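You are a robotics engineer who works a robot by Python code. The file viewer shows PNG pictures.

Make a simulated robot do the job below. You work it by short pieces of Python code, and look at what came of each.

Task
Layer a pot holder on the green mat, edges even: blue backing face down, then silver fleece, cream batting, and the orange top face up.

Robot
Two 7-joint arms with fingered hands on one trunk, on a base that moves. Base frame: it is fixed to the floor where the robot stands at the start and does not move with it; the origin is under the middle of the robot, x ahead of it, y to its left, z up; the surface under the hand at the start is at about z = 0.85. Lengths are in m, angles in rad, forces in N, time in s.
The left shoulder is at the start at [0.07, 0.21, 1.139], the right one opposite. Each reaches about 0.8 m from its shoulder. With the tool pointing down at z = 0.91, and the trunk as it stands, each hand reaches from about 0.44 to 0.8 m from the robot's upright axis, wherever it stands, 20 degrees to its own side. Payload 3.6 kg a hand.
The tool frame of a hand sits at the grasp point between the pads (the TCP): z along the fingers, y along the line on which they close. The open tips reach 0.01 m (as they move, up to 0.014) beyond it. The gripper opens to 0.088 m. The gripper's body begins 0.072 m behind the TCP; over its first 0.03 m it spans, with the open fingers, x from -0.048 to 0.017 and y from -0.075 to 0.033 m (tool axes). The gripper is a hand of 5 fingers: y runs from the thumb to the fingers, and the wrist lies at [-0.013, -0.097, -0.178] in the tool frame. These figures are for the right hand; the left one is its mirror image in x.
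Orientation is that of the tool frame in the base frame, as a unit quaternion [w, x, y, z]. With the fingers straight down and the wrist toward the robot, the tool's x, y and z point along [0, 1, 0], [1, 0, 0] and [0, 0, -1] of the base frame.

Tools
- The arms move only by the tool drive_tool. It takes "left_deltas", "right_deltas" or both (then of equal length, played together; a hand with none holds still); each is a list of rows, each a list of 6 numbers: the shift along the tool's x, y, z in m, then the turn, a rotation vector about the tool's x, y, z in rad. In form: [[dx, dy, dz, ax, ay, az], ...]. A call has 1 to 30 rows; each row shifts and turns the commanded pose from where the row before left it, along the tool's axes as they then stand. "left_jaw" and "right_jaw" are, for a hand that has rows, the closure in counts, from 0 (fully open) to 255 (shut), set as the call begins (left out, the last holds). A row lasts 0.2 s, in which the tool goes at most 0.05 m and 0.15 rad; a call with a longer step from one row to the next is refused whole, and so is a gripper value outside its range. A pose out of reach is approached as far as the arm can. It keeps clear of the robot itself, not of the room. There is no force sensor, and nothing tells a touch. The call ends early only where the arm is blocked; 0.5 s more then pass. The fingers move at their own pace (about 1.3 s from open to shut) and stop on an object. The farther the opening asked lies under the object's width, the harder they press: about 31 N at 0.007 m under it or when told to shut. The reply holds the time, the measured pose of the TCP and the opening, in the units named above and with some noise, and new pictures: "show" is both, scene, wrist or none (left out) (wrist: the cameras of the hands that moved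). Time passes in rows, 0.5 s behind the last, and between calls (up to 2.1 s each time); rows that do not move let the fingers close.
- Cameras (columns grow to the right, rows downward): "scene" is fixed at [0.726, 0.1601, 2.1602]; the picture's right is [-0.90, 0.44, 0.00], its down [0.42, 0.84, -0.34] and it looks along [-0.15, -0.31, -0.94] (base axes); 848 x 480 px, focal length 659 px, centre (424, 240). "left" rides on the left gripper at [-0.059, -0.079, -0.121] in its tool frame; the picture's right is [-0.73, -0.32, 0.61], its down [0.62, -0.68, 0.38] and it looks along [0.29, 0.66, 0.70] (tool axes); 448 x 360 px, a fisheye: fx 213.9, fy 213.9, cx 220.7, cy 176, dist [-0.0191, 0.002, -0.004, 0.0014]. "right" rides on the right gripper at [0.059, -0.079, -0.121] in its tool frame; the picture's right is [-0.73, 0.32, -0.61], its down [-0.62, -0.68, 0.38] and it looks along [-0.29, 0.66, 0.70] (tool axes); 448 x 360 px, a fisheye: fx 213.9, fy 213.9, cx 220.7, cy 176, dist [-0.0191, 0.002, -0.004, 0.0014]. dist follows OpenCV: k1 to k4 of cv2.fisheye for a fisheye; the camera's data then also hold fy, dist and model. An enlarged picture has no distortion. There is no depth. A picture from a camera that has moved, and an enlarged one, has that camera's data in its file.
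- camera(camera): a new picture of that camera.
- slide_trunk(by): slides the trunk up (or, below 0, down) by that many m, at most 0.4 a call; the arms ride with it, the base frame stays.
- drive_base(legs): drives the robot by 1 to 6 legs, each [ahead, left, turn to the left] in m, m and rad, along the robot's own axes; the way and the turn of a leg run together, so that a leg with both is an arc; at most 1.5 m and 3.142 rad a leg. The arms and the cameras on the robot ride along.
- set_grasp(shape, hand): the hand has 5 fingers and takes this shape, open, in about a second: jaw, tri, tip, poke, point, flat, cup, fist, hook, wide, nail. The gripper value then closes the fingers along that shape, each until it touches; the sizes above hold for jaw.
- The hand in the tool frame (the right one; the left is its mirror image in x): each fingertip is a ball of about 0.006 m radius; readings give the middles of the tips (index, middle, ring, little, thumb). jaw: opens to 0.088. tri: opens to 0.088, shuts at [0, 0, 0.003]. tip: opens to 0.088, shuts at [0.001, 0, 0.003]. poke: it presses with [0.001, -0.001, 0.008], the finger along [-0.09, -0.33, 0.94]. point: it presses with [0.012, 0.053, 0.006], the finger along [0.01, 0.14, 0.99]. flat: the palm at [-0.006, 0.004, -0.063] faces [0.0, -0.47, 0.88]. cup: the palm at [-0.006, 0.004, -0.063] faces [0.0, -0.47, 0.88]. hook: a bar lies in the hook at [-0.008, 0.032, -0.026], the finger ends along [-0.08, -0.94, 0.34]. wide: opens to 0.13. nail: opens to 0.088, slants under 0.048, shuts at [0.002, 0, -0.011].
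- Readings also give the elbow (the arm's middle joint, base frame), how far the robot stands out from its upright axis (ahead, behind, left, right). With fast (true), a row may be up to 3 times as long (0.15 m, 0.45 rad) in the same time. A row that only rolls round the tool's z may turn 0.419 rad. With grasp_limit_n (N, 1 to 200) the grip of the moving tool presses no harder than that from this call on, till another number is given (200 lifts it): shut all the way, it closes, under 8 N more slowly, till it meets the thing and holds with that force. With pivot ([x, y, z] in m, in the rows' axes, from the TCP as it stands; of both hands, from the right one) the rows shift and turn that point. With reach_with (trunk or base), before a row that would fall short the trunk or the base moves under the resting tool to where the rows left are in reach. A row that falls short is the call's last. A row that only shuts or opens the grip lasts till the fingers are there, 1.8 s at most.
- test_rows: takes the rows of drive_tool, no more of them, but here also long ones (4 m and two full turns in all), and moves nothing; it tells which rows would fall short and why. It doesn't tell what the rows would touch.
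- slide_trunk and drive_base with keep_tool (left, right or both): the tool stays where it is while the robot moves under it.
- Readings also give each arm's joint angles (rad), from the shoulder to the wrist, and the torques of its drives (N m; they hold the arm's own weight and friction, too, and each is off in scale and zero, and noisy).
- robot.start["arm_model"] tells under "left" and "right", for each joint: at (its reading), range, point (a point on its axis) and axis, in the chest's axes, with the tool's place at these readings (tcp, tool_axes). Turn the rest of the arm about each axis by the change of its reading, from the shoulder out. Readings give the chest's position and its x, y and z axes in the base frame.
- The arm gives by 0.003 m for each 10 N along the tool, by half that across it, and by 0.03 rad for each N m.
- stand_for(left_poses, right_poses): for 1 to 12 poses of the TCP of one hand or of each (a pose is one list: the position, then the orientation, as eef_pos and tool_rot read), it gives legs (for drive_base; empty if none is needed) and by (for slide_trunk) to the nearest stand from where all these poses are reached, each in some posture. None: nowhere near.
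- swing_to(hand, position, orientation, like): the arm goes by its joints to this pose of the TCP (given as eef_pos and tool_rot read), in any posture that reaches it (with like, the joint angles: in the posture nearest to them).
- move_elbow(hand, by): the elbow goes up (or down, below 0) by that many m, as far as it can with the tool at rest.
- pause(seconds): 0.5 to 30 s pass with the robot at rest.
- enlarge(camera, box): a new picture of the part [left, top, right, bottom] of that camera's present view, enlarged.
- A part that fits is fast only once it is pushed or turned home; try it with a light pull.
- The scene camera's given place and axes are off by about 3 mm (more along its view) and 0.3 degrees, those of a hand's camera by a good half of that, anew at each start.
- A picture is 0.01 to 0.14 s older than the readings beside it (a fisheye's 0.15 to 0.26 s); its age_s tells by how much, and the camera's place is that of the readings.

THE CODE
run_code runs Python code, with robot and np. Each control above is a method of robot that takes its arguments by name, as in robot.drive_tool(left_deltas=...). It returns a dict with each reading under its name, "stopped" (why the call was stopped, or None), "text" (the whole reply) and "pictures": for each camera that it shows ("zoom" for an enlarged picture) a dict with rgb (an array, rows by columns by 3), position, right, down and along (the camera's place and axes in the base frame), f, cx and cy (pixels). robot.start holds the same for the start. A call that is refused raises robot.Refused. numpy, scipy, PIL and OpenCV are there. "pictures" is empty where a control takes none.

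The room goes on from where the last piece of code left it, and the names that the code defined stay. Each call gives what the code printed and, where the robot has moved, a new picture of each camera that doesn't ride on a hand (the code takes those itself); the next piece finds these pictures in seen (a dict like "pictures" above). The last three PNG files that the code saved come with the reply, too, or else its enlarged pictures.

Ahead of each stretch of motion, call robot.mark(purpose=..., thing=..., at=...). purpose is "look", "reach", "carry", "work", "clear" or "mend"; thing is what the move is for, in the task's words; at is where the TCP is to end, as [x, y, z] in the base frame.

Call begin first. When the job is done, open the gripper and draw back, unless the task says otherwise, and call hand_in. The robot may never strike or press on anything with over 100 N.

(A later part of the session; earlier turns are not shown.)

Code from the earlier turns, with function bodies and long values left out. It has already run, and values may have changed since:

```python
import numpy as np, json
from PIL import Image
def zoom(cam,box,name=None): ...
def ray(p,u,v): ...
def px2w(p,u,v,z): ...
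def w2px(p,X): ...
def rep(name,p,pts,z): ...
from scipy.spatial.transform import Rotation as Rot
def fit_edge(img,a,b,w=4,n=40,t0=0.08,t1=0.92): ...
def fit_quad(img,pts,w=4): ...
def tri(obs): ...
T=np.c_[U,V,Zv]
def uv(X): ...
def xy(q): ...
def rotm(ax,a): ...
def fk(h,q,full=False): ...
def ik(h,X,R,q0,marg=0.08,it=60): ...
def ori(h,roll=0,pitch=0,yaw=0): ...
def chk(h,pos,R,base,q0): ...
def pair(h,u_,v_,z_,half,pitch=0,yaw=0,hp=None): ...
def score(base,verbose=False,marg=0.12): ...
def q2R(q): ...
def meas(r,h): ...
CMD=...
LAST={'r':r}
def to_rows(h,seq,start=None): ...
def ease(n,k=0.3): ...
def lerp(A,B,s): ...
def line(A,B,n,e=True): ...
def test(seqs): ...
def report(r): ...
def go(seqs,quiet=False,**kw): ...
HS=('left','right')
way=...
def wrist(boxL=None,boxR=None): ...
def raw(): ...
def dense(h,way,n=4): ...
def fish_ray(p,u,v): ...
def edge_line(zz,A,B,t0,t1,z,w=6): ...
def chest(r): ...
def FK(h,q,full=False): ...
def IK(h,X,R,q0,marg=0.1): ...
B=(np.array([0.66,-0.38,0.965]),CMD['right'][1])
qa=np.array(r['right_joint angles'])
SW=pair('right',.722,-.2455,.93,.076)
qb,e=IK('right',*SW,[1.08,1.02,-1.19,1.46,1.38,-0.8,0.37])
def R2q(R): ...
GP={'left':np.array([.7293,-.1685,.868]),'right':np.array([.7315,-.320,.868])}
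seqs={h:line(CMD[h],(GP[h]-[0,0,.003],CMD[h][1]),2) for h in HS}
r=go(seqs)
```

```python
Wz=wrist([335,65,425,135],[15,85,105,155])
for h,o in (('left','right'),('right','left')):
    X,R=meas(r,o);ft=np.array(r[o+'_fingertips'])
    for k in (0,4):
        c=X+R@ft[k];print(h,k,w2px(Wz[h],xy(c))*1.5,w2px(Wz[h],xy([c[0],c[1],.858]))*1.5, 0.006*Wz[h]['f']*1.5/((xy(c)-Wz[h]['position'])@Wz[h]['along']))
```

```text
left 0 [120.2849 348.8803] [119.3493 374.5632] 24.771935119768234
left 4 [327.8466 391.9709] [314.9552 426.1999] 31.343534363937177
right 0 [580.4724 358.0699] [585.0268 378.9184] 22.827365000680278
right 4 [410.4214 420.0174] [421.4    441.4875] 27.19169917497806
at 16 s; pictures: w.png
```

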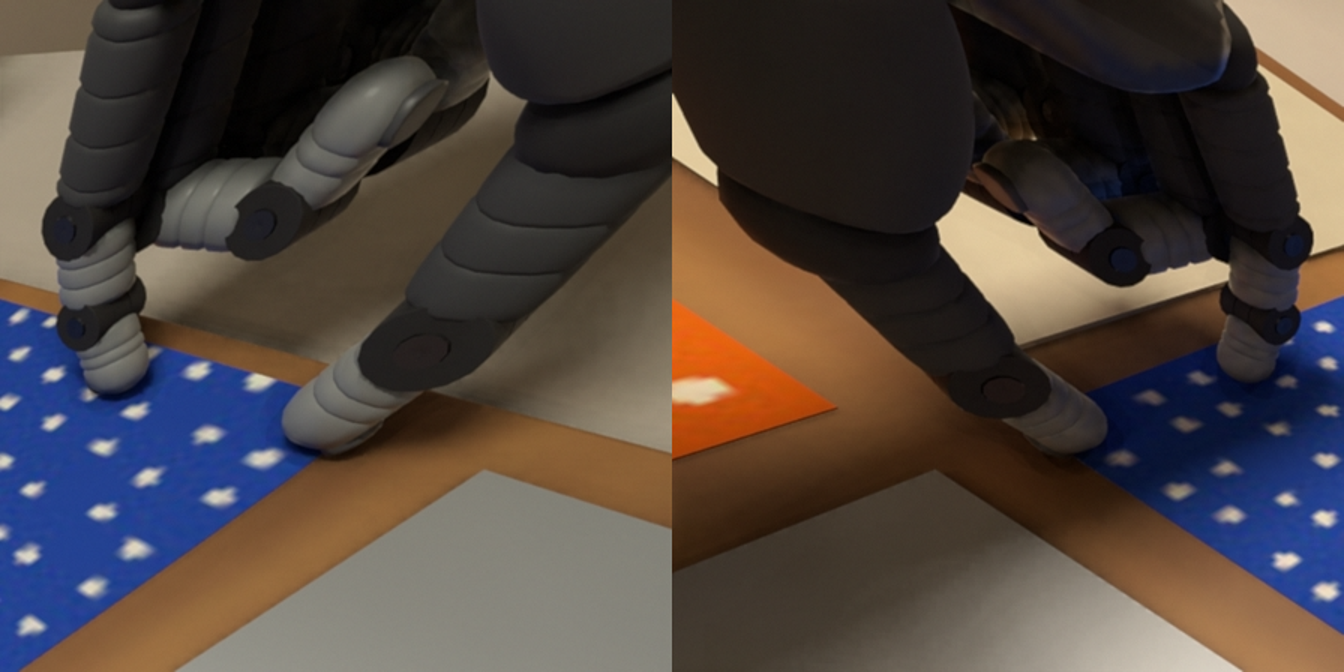

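```python
robot.mark(purpose='reach',thing='blue backing',at=xy([0.7315,-0.32,0.866]).tolist())
seqs={'left':line(CMD['left'],(CMD['left'][0]-[0,0,.0012],CMD['left'][1]),2),'right':line(CMD['right'],(CMD['right'][0]-[0,0,.0003],CMD['right'][1]),2)}
r=go(seqs,left_jaw=215,right_jaw=215)
Wz=wrist([335,65,425,135],[15,85,105,155]);P=raw()
```

```text
left pos [ 0.7296 -0.1691  0.8662] err mm [ 0.3 -0.6  2.4] rot err [0.06 0.18 0.2 ] open 0.0081
    index [ 0.7319 -0.1713  0.8648] thumb [ 0.726  -0.1638  0.8655] loc [-0.0021  0.0023  0.0015] [ 0.0052 -0.0038  0.0004]
    q [1.403, -0.166, -1.646, 0.963, 0.857, -1.14, 1.312] tq [19.42, -1.34, 4.3, -0.85, -0.05, 0.13, 0.01] el [0.48 0.11 1.09]
right pos [ 0.7324 -0.3192  0.8688] err mm [0.9 0.8 4.1] rot err [-0.05  0.02 -0.02] open 0.0122
    index [ 0.7457 -0.3161  0.865 ] thumb [ 0.7156 -0.3168  0.8665] loc [0.0005 0.0136 0.0041] [ 0.0033 -0.0164  0.0033]
    q [1.04, 0.997, -1.11, 1.445, 1.351, -0.845, 0.353] tq [10.52, 4.58, 3.28, 0.37, -0.09, -0.4, -0.18] el [ 0.36 -0.47  1.06]
stopped None chest [ 0.1245 -0.02    1.1384] t 17.6
at 18 s; pictures: scene, w.png, raw.png
```

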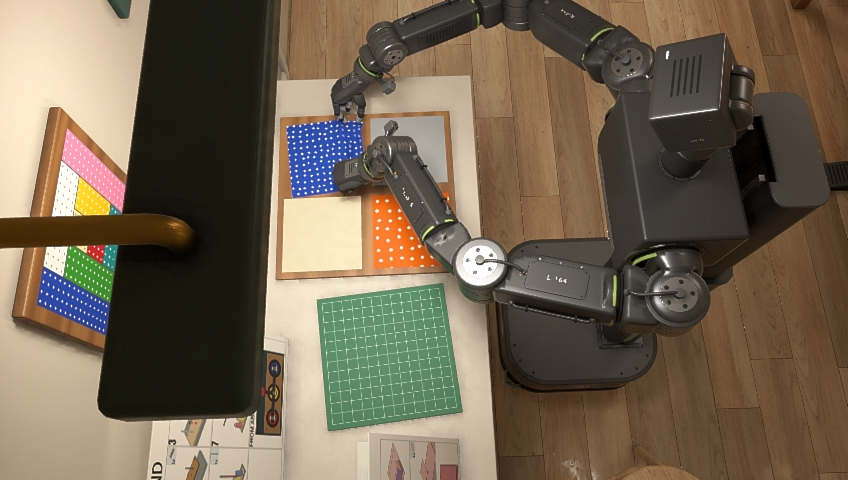

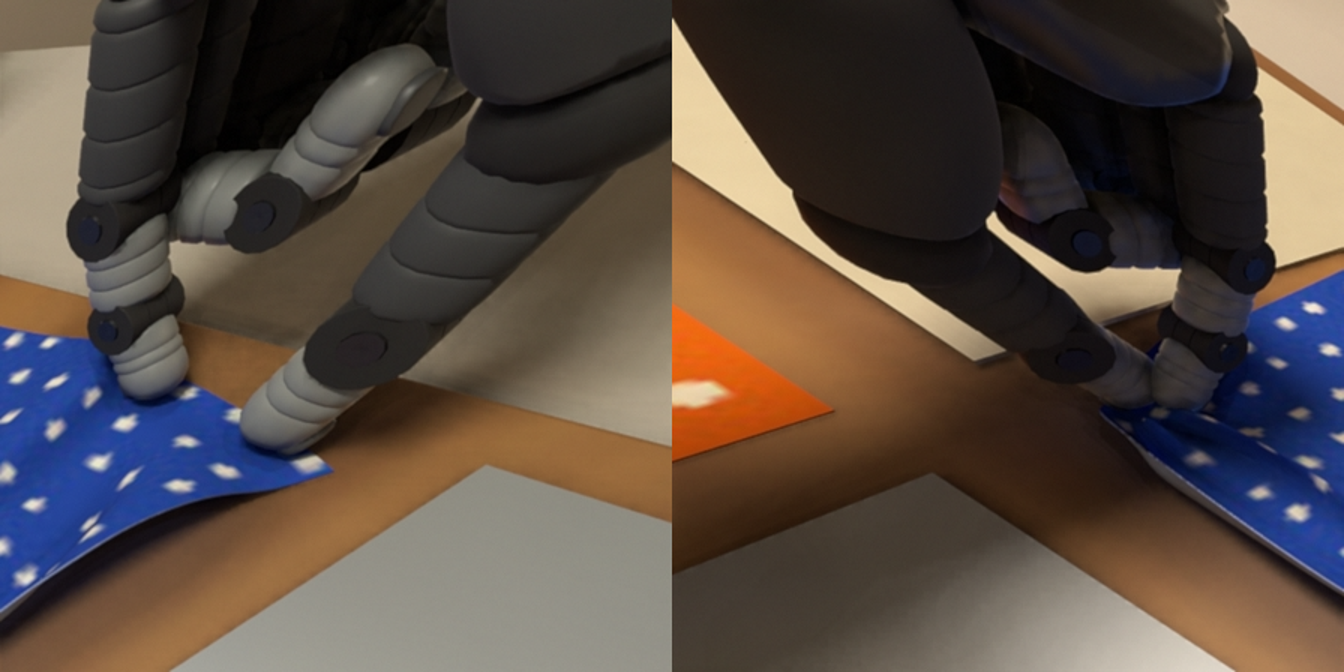

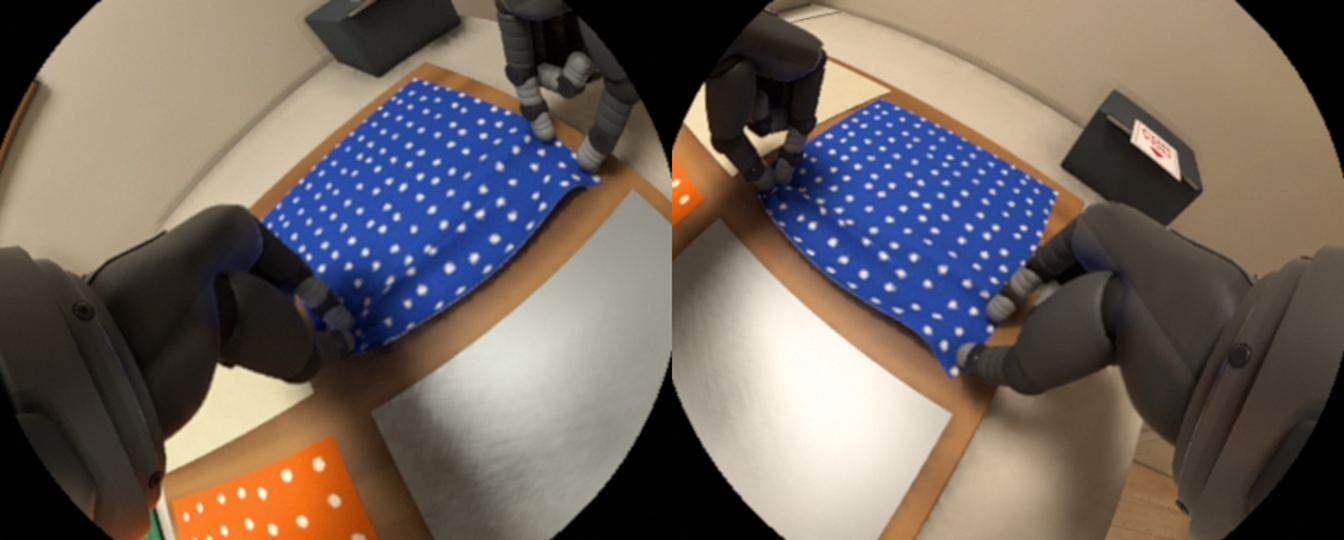

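```python
print(r['text'])
a=zoom('left',[185,175,275,265]);b=zoom('right',[35,80,115,160]);c=zoom('right',[160,175,250,265]);d=zoom('left',[300,60,420,180])
Image.fromarray(np.hstack([a['rgb'],b['rgb']])).resize((1344,672)).save('a.png')
Image.fromarray(np.hstack([c['rgb'],d['rgb']])).resize((1344,672)).save('b.png')
s=zoom('scene',[270,100,400,210],'c.png')
```

```text
clock: 17.6
left_eef_pos: [0.6, -0.4483, 0.8662]
left_tool_rot: [0.017, 0.845, 0.533, -0.03]
left_opening: 0.0081
left_shape: tip
left_fingertips: [[-0.0021, 0.0023, 0.0015], [0.0063, -0.0031, -0.0467], [0.0213, -0.0058, -0.0532], [0.0305, -0.0068, -0.0572], [0.0052, -0.0038, 0.0004]]
left_joint angles: [1.403, -0.166, -1.646, 0.963, 0.857, -1.14, 1.312]
left_joint torques: [19.42, -1.34, 4.3, -0.85, -0.05, 0.13, 0.01]
left_elbow: [0.488, -0.0896, 1.0873]
right_eef_pos: [0.5421, -0.5868, 0.8688]
right_tool_rot: [-0.082, 0.8, 0.584, 0.112]
right_opening: 0.0122
right_shape: tip
right_fingertips: [[0.0005, 0.0136, 0.0041], [-0.0073, -0.0029, -0.0401], [-0.0206, -0.0063, -0.0462], [-0.0311, -0.0074, -0.0518], [0.0033, -0.0164, 0.0033]]
right_joint angles: [1.04, 0.997, -1.11, 1.445, 1.351, -0.845, 0.353]
right_joint torques: [10.52, 4.58, 3.28, 0.37, -0.09, -0.4, -0.18]
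right_elbow: [0.1386, -0.5773, 1.0554]
left joints allow a turn about the tool's z of: [1.396, -0.349]
right joints allow a turn about the tool's z of: [1.92, -1.047]
trunk travel left (down, up): [-0.675, 0.265]
robot x, y, heading: [0.1013, -0.0667, -0.416]
stands out: [0.65, 0.267, 0.27, 0.525]
chest position: [0.1059, -0.0684, 1.1384]
chest axes: [[0.9146, -0.4044, -0.0022], [0.4044, 0.9146, 0.0014], [0.0015, -0.0021, 1.0]]
at 18 s; pictures: a.png, b.png, c.png
```

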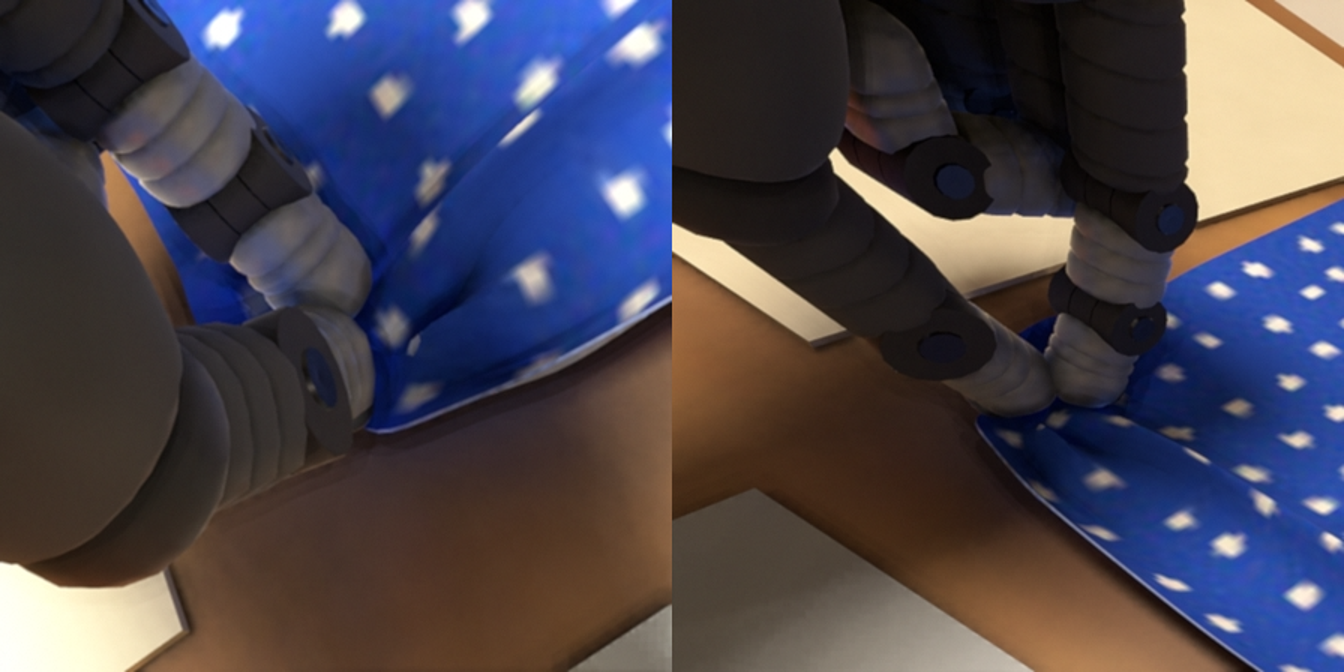

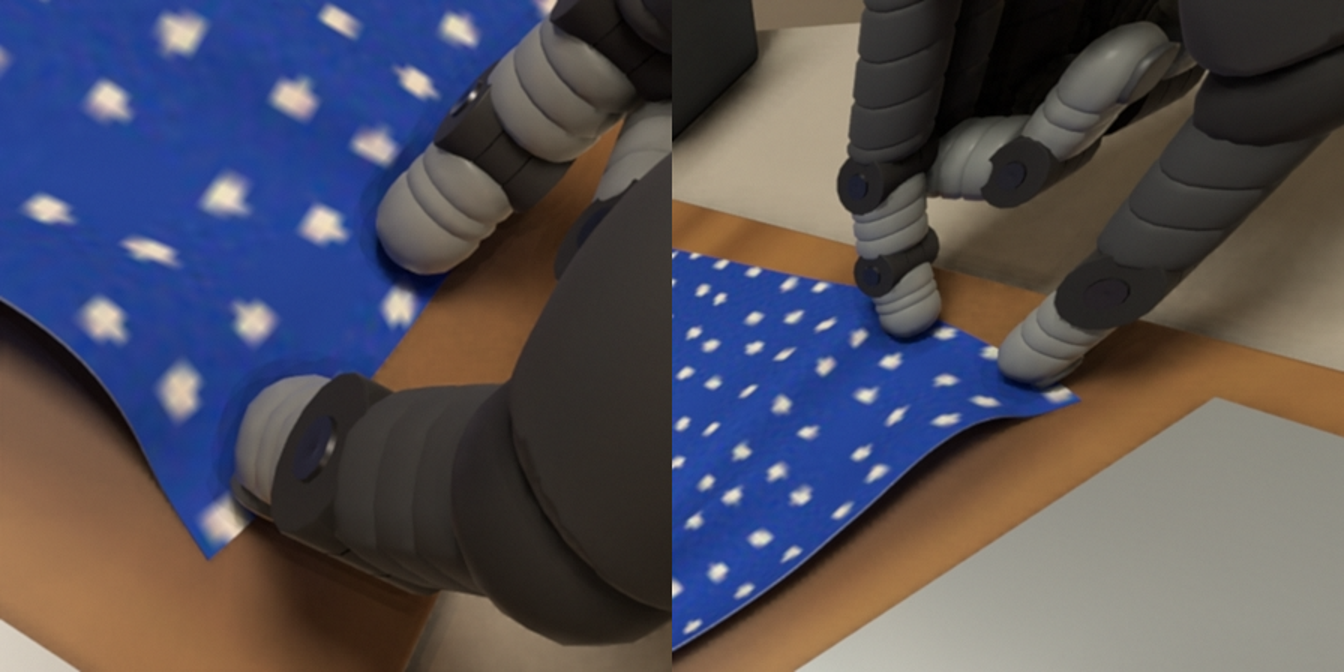

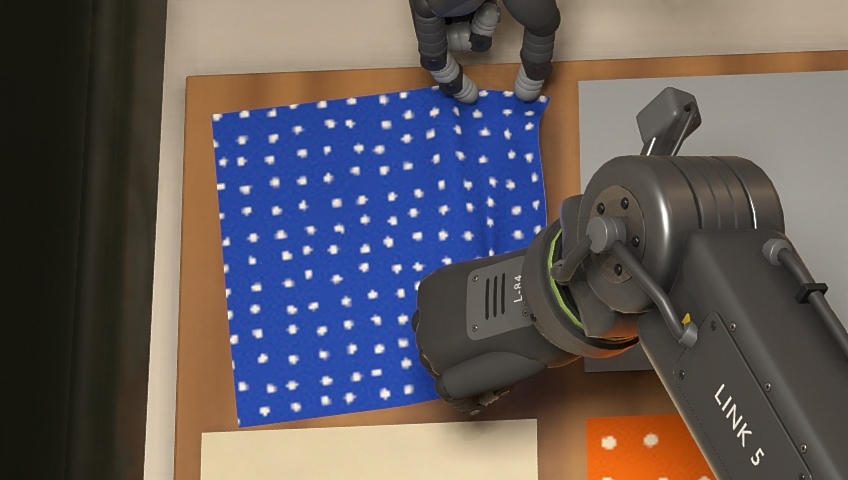

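```python
seqs={'left':line(CMD['left'],(CMD['left'][0]+[0,-.006,.011],CMD['left'][1]),3),'right':line(CMD['right'],(CMD['right'][0]+[0,.006,.001],CMD['right'][1]),3)}
r=go(seqs,left_jaw=255)
def close_look():
    a=zoom('left',[175,165,285,275]);b=zoom('right',[25,70,125,170]);c=zoom('right',[163,165,273,275]);d=zoom('left',[320,65,420,165])
    Image.fromarray(np.hstack([a['rgb'],b['rgb']])).resize((1344,672)).save('a.png')
    Image.fromarray(np.hstack([c['rgb'],d['rgb']])).resize((1344,672)).save('b.png')
close_look();P=raw()
```

```text
left pos [ 0.7281 -0.1735  0.8767] err mm [-1.2  1.   1.9] rot err [0.06 0.19 0.45] open 0.0
    index [ 0.7216 -0.1762  0.8779] thumb [ 0.7314 -0.1671  0.8775] loc [-0.003  -0.0064 -0.001 ] [ 0.0064  0.0031 -0.0013]
    q [1.417, -0.183, -1.63, 0.948, 0.867, -1.155, 1.3] tq [20.8, -0.47, 4.97, -0.04, -0.44, 0.38, 0.14] el [0.48 0.11 1.09]
right pos [ 0.7311 -0.3139  0.8674] err mm [-0.4  0.1  1.7] rot err [-0.09  0.17  0.  ] open 0.0104
    index [ 0.7373 -0.3116  0.8662] thumb [ 0.7253 -0.3134  0.8662] loc [0.0013 0.0064 0.0016] [ 0.0007 -0.0058  0.0015]
    q [1.038, 0.993, -1.114, 1.463, 1.332, -0.846, 0.377] tq [13.53, 5.04, 5.36, 0.77, -0.1, -0.01, 0.01] el [ 0.36 -0.47  1.05]
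stopped None chest [ 0.1244 -0.0205  1.1387] t 19.3
at 20 s; pictures: scene, a.png, b.png, raw.png
```

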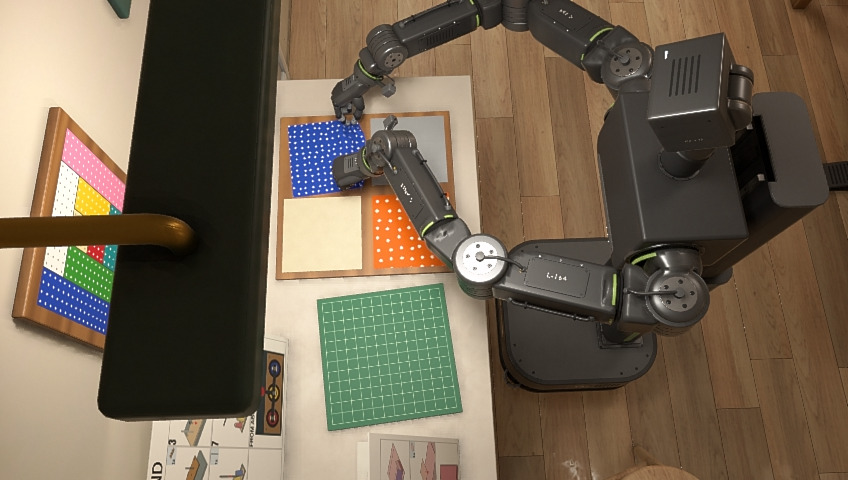

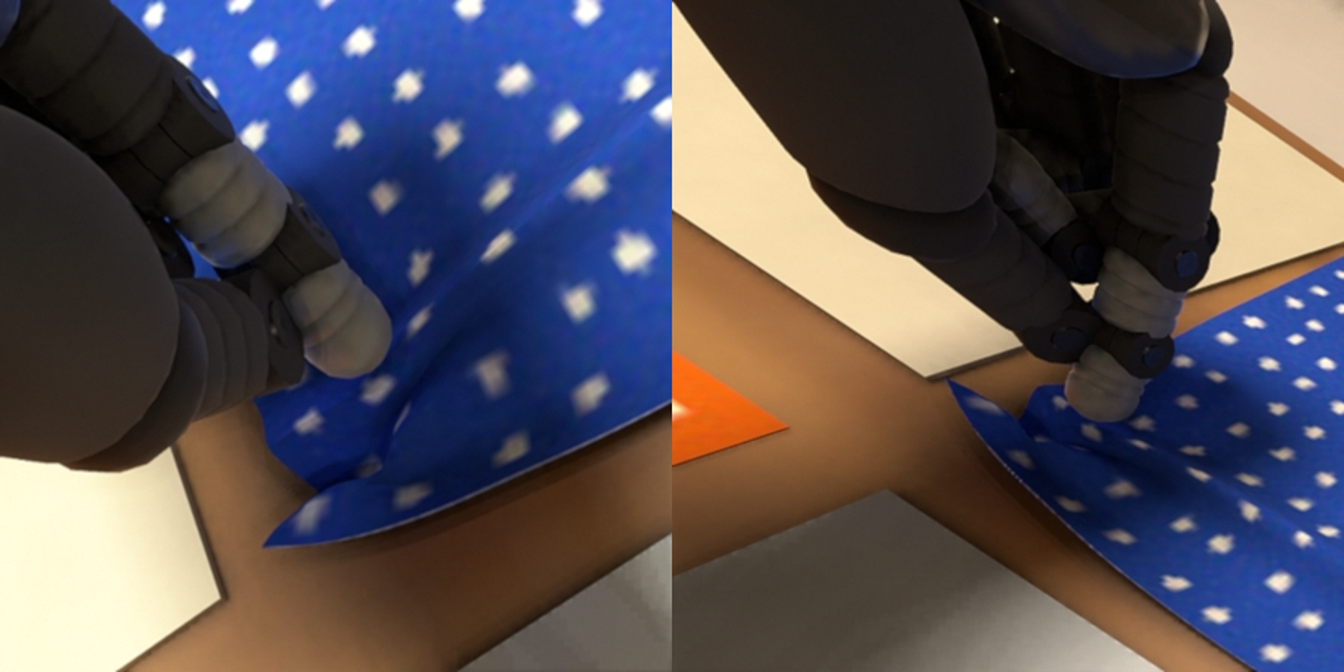

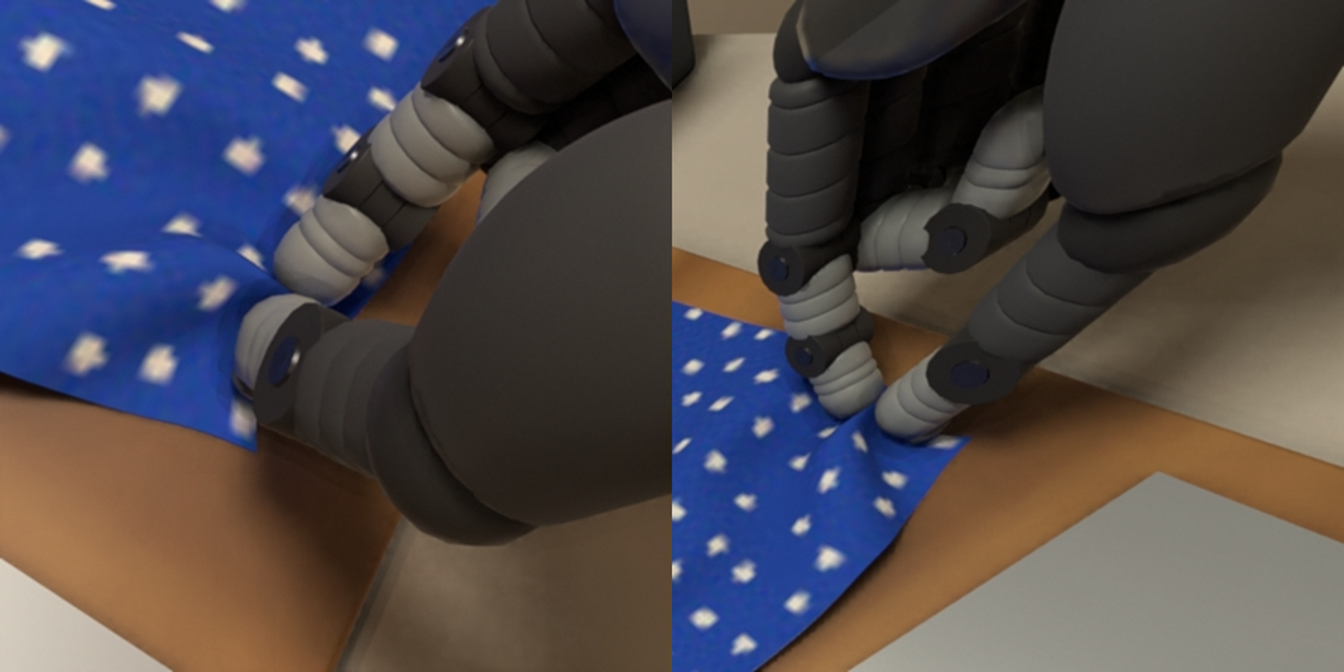

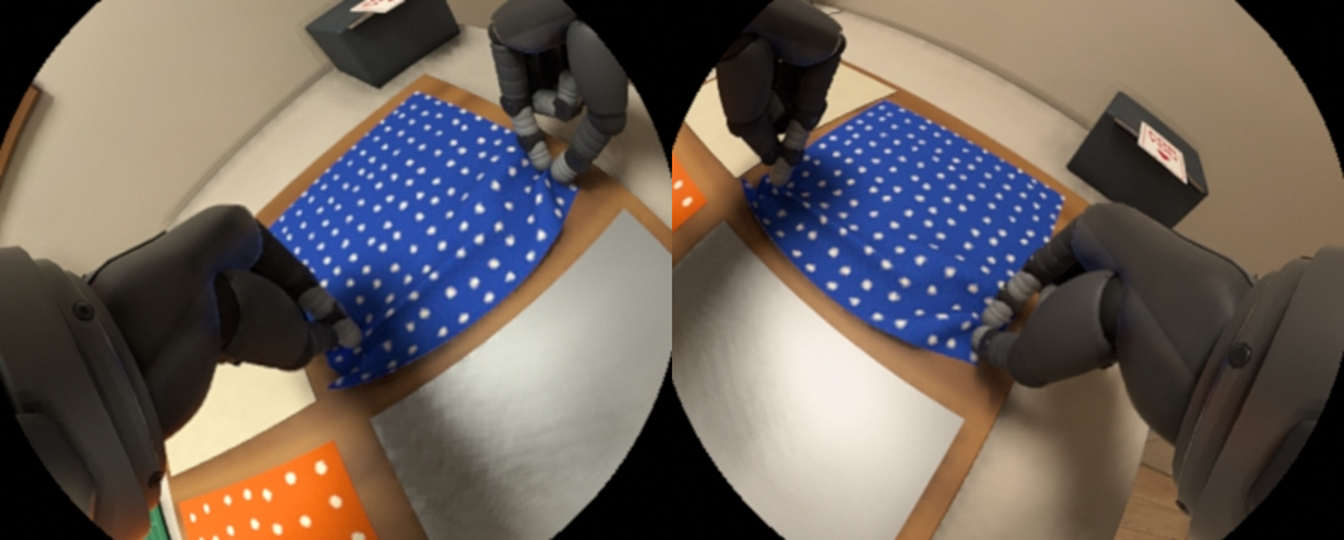

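```python
a=zoom('left',[175,165,285,275]);b=zoom('right',[25,70,125,170])
for nm,pa,pb in [('corner',(263,547),(948,381)),('dot near corner',(312,513),(984,405)),('dot2',(412,494),(1070,505)),('dot3',(490,372),(1120,489)),('dot ridge',(498,245),(1195,475)),('dot side',(308,421),(1060,403)),('dot4',(512,447),(1120,537)),('dot5',(420,266),(1143,423)),('dot6',(385,196),(1186,401))]:
    X,e=tri([(a,np.array(pa)/1.5),(b,(np.array(pb)-[672,0])/1.5)]);print(nm,uv(X),round(e[0]*1000,1))
s=zoom('scene',[270,100,400,210],'c.png')
d=zoom('right',[30,85,100,155]);Image.fromarray(d['rgb']).resize((896,896)).save('a.png')
```

```text
corner [ 0.7097 -0.1458  0.8646] 0.5
dot near corner [ 0.7104 -0.1536  0.8631] 0.5
dot2 [ 0.719  -0.1528  0.8238] 2.1
dot3 [ 0.7151 -0.1826  0.8563] 0.8
dot ridge [ 0.7258 -0.194   0.863 ] 0.9
dot side [ 0.7233 -0.1566  0.8594] 0.7
dot4 [ 0.7165 -0.1721  0.827 ] 0.7
dot5 [ 0.7222 -0.1868  0.8765] 1.1
dot6 [ 0.7323 -0.1877  0.8783] 1.2
at 20 s; pictures: c.png, a.png
```

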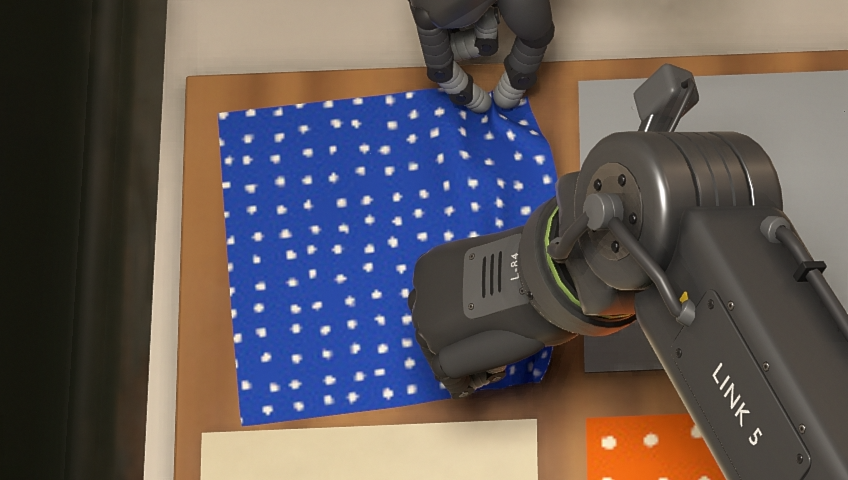

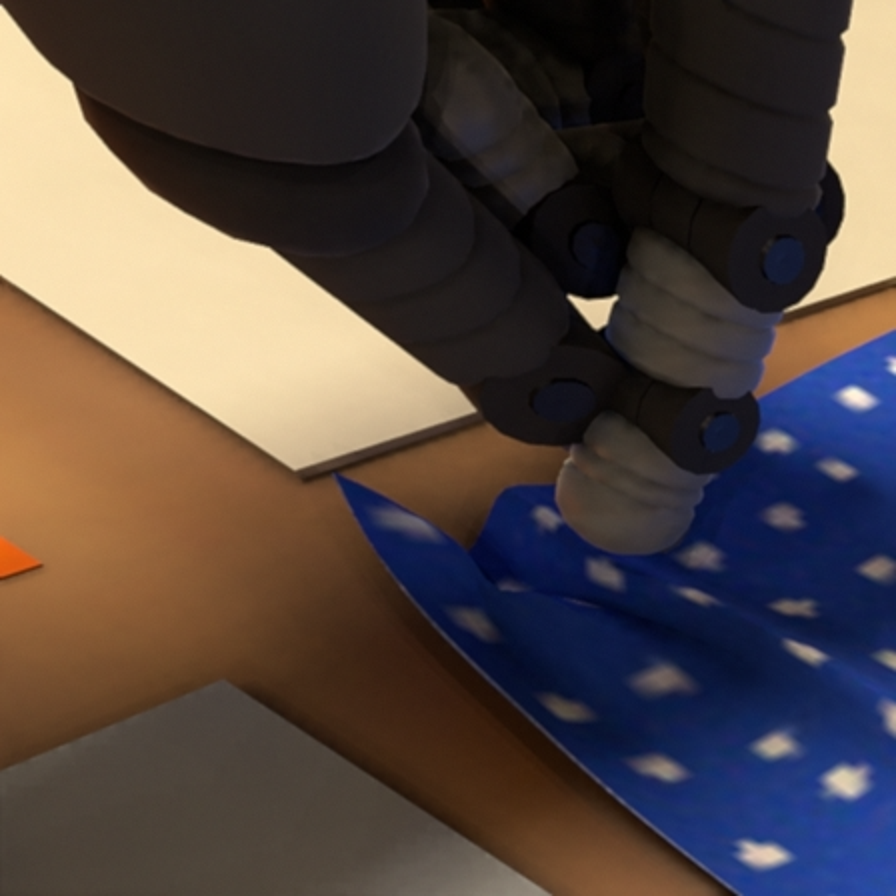

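```python
for q in [(380,525),(470,485),(560,450),(660,408)]: print(uv(px2w(a,*(np.array(q)/1.5),.861)))
robot.mark(purpose='mend',thing='blue backing',at=xy([0.730,-0.176,0.866]).tolist())
R_=CMD['left'][1]
s=line(CMD['left'],(np.array([.730,-.177,.876]),R_),3)
r=go({'left':s},left_jaw=168,grasp_limit_n=6)
close_look()
```

```text
[ 0.7054 -0.1609  0.861 ]
[ 0.7031 -0.1743  0.861 ]
[ 0.7005 -0.1867  0.861 ]
[ 0.6981 -0.1998  0.861 ]
left pos [ 0.7303 -0.175   0.8777] err mm [0.3 2.  1.7] rot err [0.15 0.12 0.3 ] open 0.0319
    index [ 0.751  -0.1762  0.8745] thumb [ 0.7079 -0.1746  0.8758] loc [-0.0004  0.0207  0.0032] [-0.0001 -0.0224  0.002 ]
    q [1.417, -0.194, -1.628, 0.929, 0.869, -1.152, 1.292] tq [20.93, -1.69, 5.26, -0.87, -0.32, 0.37, 0.1] el [0.48 0.1  1.09]
right pos [ 0.7312 -0.3135  0.8679] err mm [-0.3  0.5  2.2] rot err [-0.09  0.17  0.  ] open 0.0099
    index [ 0.7393 -0.3115  0.8657] thumb [ 0.7231 -0.3138  0.8677] loc [0.0006 0.0083 0.0024] [ 0.0005 -0.0081  0.0004]
    q [1.038, 0.993, -1.114, 1.463, 1.332, -0.846, 0.379] tq [12.48, 5.48, 4.81, 0.59, -0.2, -0.07, -0.07] el [ 0.36 -0.47  1.05]
stopped None chest [ 0.1243 -0.0203  1.1386] t 21.2
at 21 s; pictures: scene, a.png, b.png
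```

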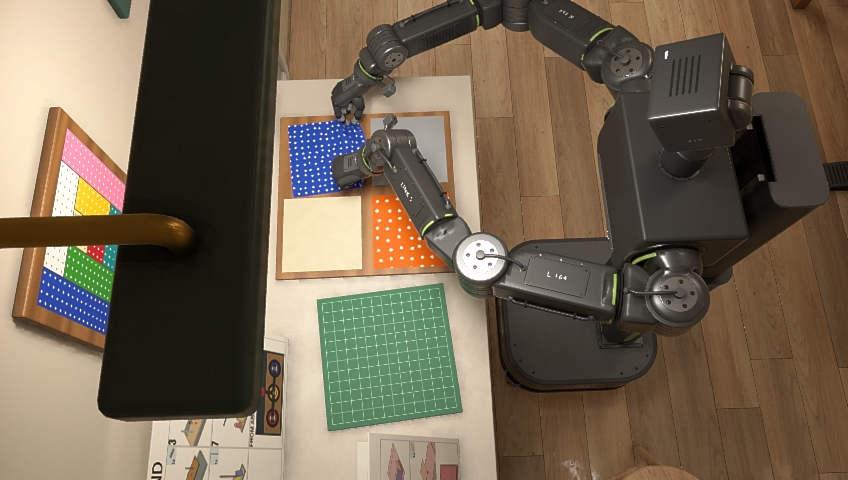

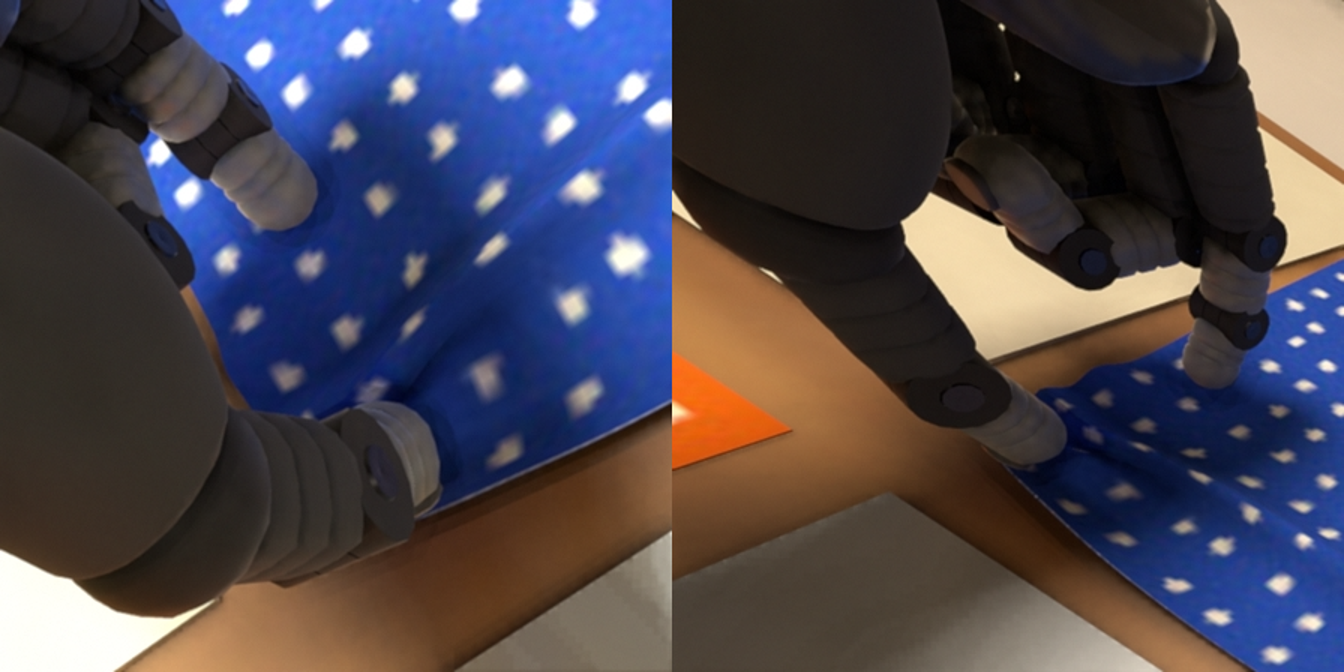

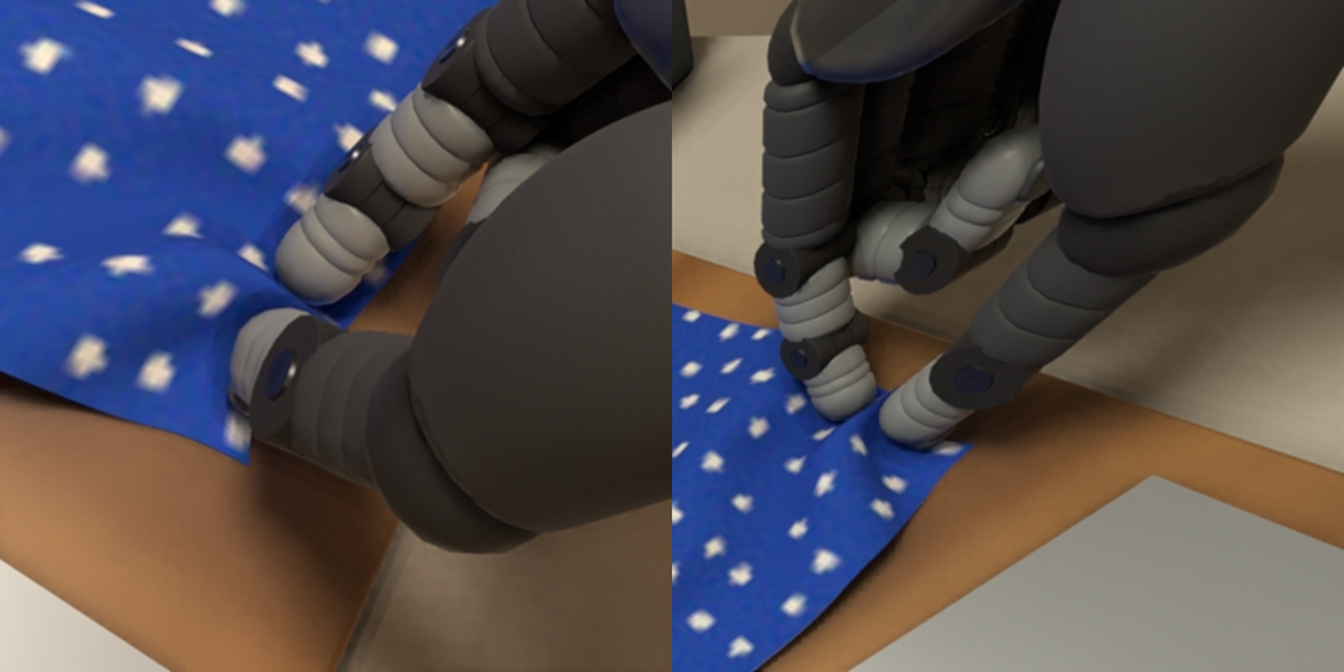

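```python
r=go({'left':line(CMD['left'],(np.array([.7305,-.178,.8642]),R_),3)})
hold=lambda h,n=1:[(CMD[h][0].copy(),CMD[h][1].copy()) for _ in range(n)]
r=go({'left':hold('left'),'right':hold('right')},left_jaw=255,right_jaw=255,grasp_limit_n=6)
close_look()
```

```text
left pos [ 0.7305 -0.1765  0.8676] err mm [-0.   1.5  3.4] rot err [0.15 0.12 0.3 ] open 0.0289
    index [ 0.7499 -0.1776  0.8645] thumb [ 0.7119 -0.1753  0.8663] loc [-0.0004  0.0194  0.0031] [ 0.0007 -0.0186  0.0013]
    q [1.396, -0.204, -1.634, 0.904, 0.857, -1.134, 1.29] tq [18.9, -1.6, 4.06, -1.04, -0.15, 0.23, 0.08] el [0.48 0.1  1.08]
right pos [ 0.7313 -0.3136  0.8678] err mm [-0.2  0.4  2.1] rot err [-0.14  0.07 -0.01] open 0.0099
    index [ 0.7395 -0.3115  0.8656] thumb [ 0.7232 -0.3139  0.8676] loc [0.0006 0.0083 0.0024] [ 0.0005 -0.0081  0.0004]
    q [1.038, 0.991, -1.114, 1.461, 1.332, -0.845, 0.377] tq [12.81, 4.77, 4.9, 0.42, -0.06, -0.03, -0.08] el [ 0.36 -0.47  1.05]
stopped None chest [ 0.1229 -0.0204  1.1396] t 22.3
left pos [ 0.7291 -0.1765  0.8668] err mm [-1.4  1.5  2.6] rot err [0.09 0.03 0.2 ] open 0.0166
    index [ 0.7375 -0.1781  0.8659] thumb [ 0.7217 -0.1764  0.8661] loc [-0.0013  0.0084  0.001 ] [-0.0001 -0.0074  0.0007]
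    q [1.396, -0.204, -1.635, 0.906, 0.855, -1.133, 1.293] tq [19.9, -1.14, 4.72, -0.42, -0.29, 0.29, 0.11] el [0.48 0.1  1.08]
right pos [ 0.7308 -0.3139  0.8665] err mm [-0.7  0.1  0.8] rot err [-0.09  0.17  0.  ] open 0.0095
    index [ 0.7351 -0.3118  0.8661] thumb [ 0.7241 -0.3128  0.8658] loc [0.0015 0.0045 0.0008] [ 0.0016 -0.0066  0.0012]
    q [1.038, 0.991, -1.114, 1.461, 1.332, -0.846, 0.379] tq [13.75, 5.78, 5.43, 0.8, -0.13, 0.09, -0.02] el [ 0.36 -0.47  1.05]
stopped None chest [ 0.1235 -0.0206  1.1395] t 23.1
at 23 s; pictures: scene, a.png, b.png
```

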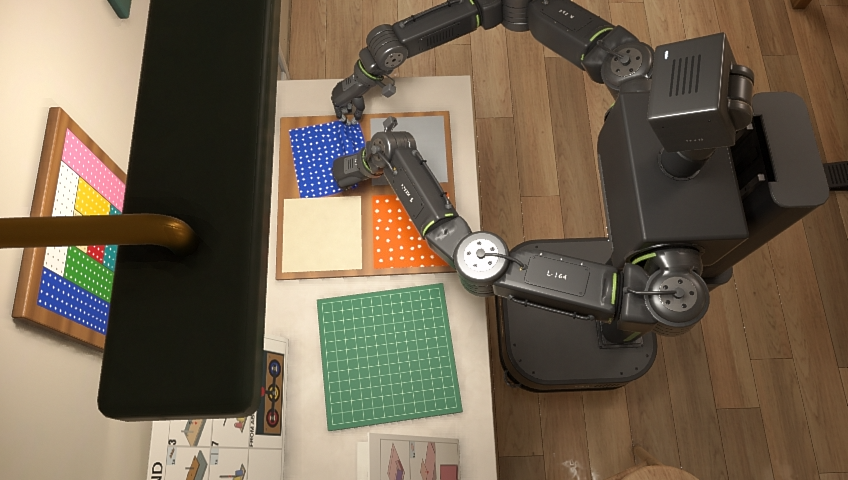

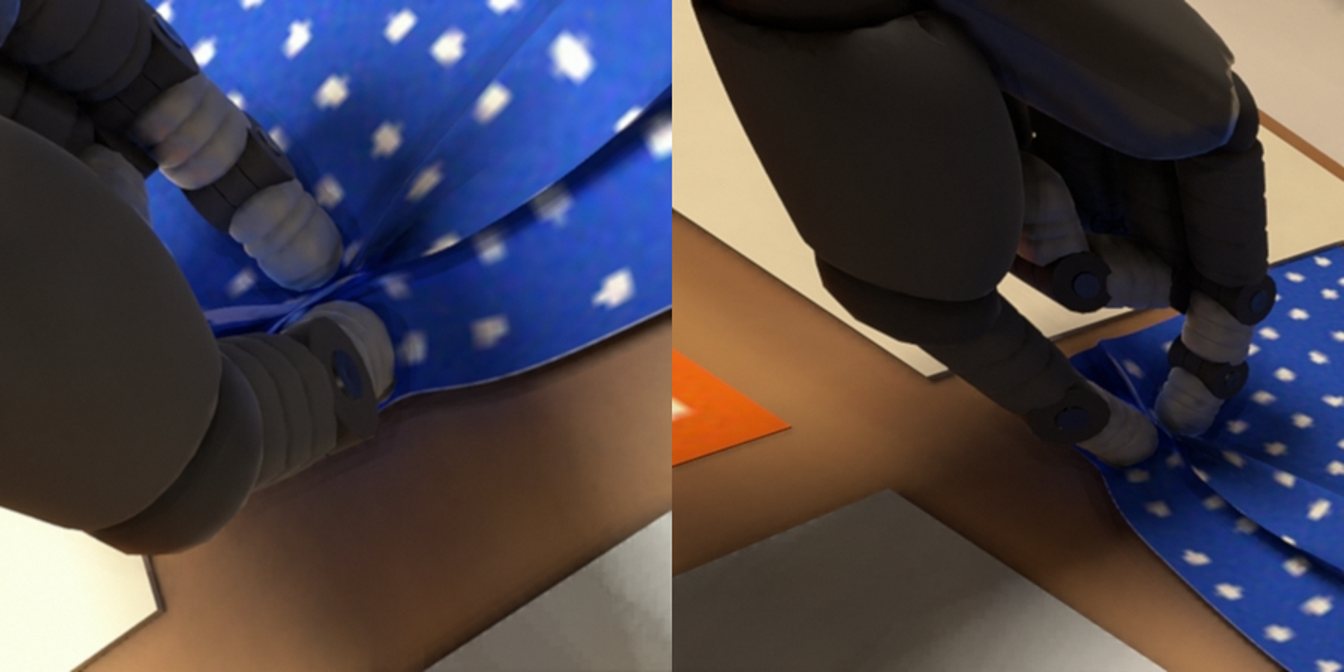

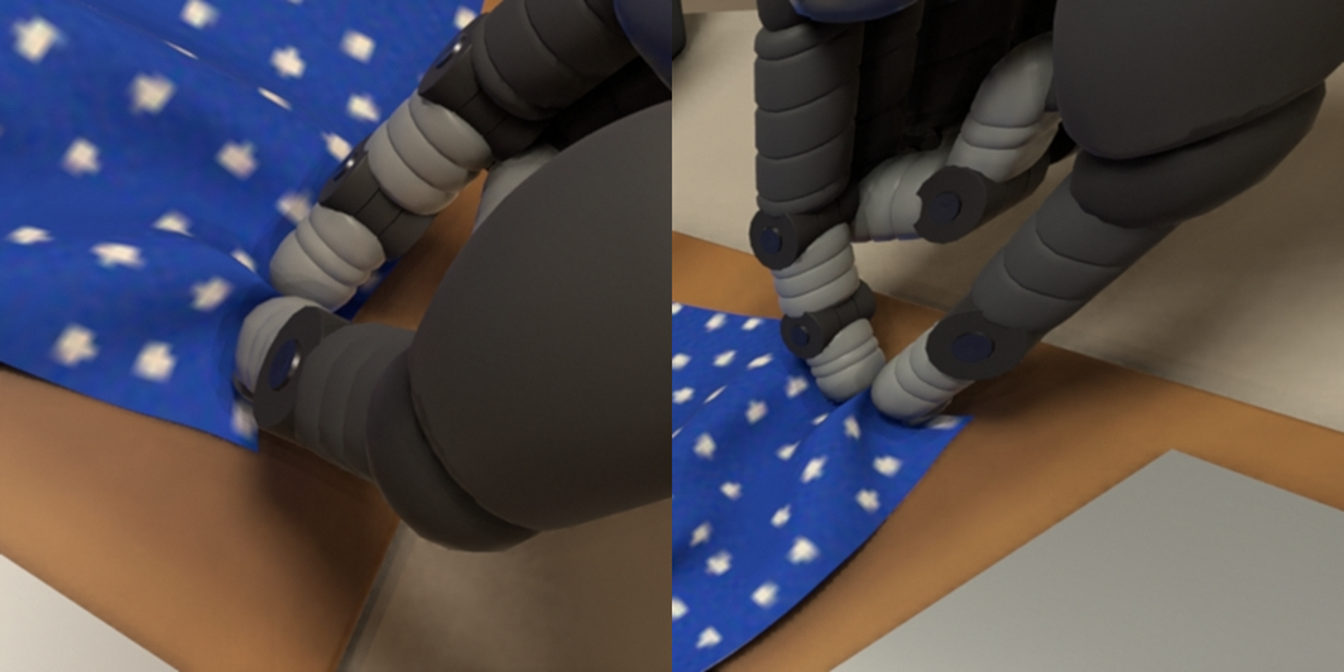

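```python
robot.mark(purpose='carry',thing='blue backing',at=xy([0.735,-0.313,0.92]).tolist())
seqs={h:line(CMD[h],(CMD[h][0]+[.004,0,.05],CMD[h][1]),6) for h in HS}
r=go(seqs)
close_look();P=raw()
```

```text
left pos [ 0.7335 -0.1764  0.9157] err mm [-1.   1.6  1.5] rot err [0.15 0.12 0.3 ] open 0.0103
    index [ 0.7411 -0.1778  0.9143] thumb [ 0.7285 -0.1776  0.9154] loc [-0.0011  0.0076  0.0015] [-0.0013 -0.005   0.0004]
    q [1.47, -0.192, -1.567, 0.937, 0.899, -1.21, 1.248] tq [22.19, 0.14, 5.45, -0.34, -0.35, 0.29, 0.1] el [0.49 0.1  1.11]
right pos [ 0.7363 -0.3145  0.9162] err mm [ 0.8 -0.5  0.5] rot err [-0.09  0.17  0.  ] open 0.007
    index [ 0.7419 -0.3125  0.9147] thumb [ 0.7303 -0.3146  0.9155] loc [0.0009 0.0058 0.0018] [ 0.0003 -0.006   0.0008]
    q [1.119, 0.998, -1.075, 1.484, 1.354, -0.96, 0.391] tq [15.57, 4.82, 6.88, 0.98, -0.02, 0.32, 0.03] el [ 0.37 -0.47  1.07]
stopped None chest [ 0.1258 -0.0212  1.1387] t 25.1
at 27 s; pictures: scene, a.png, b.png, raw.png
```

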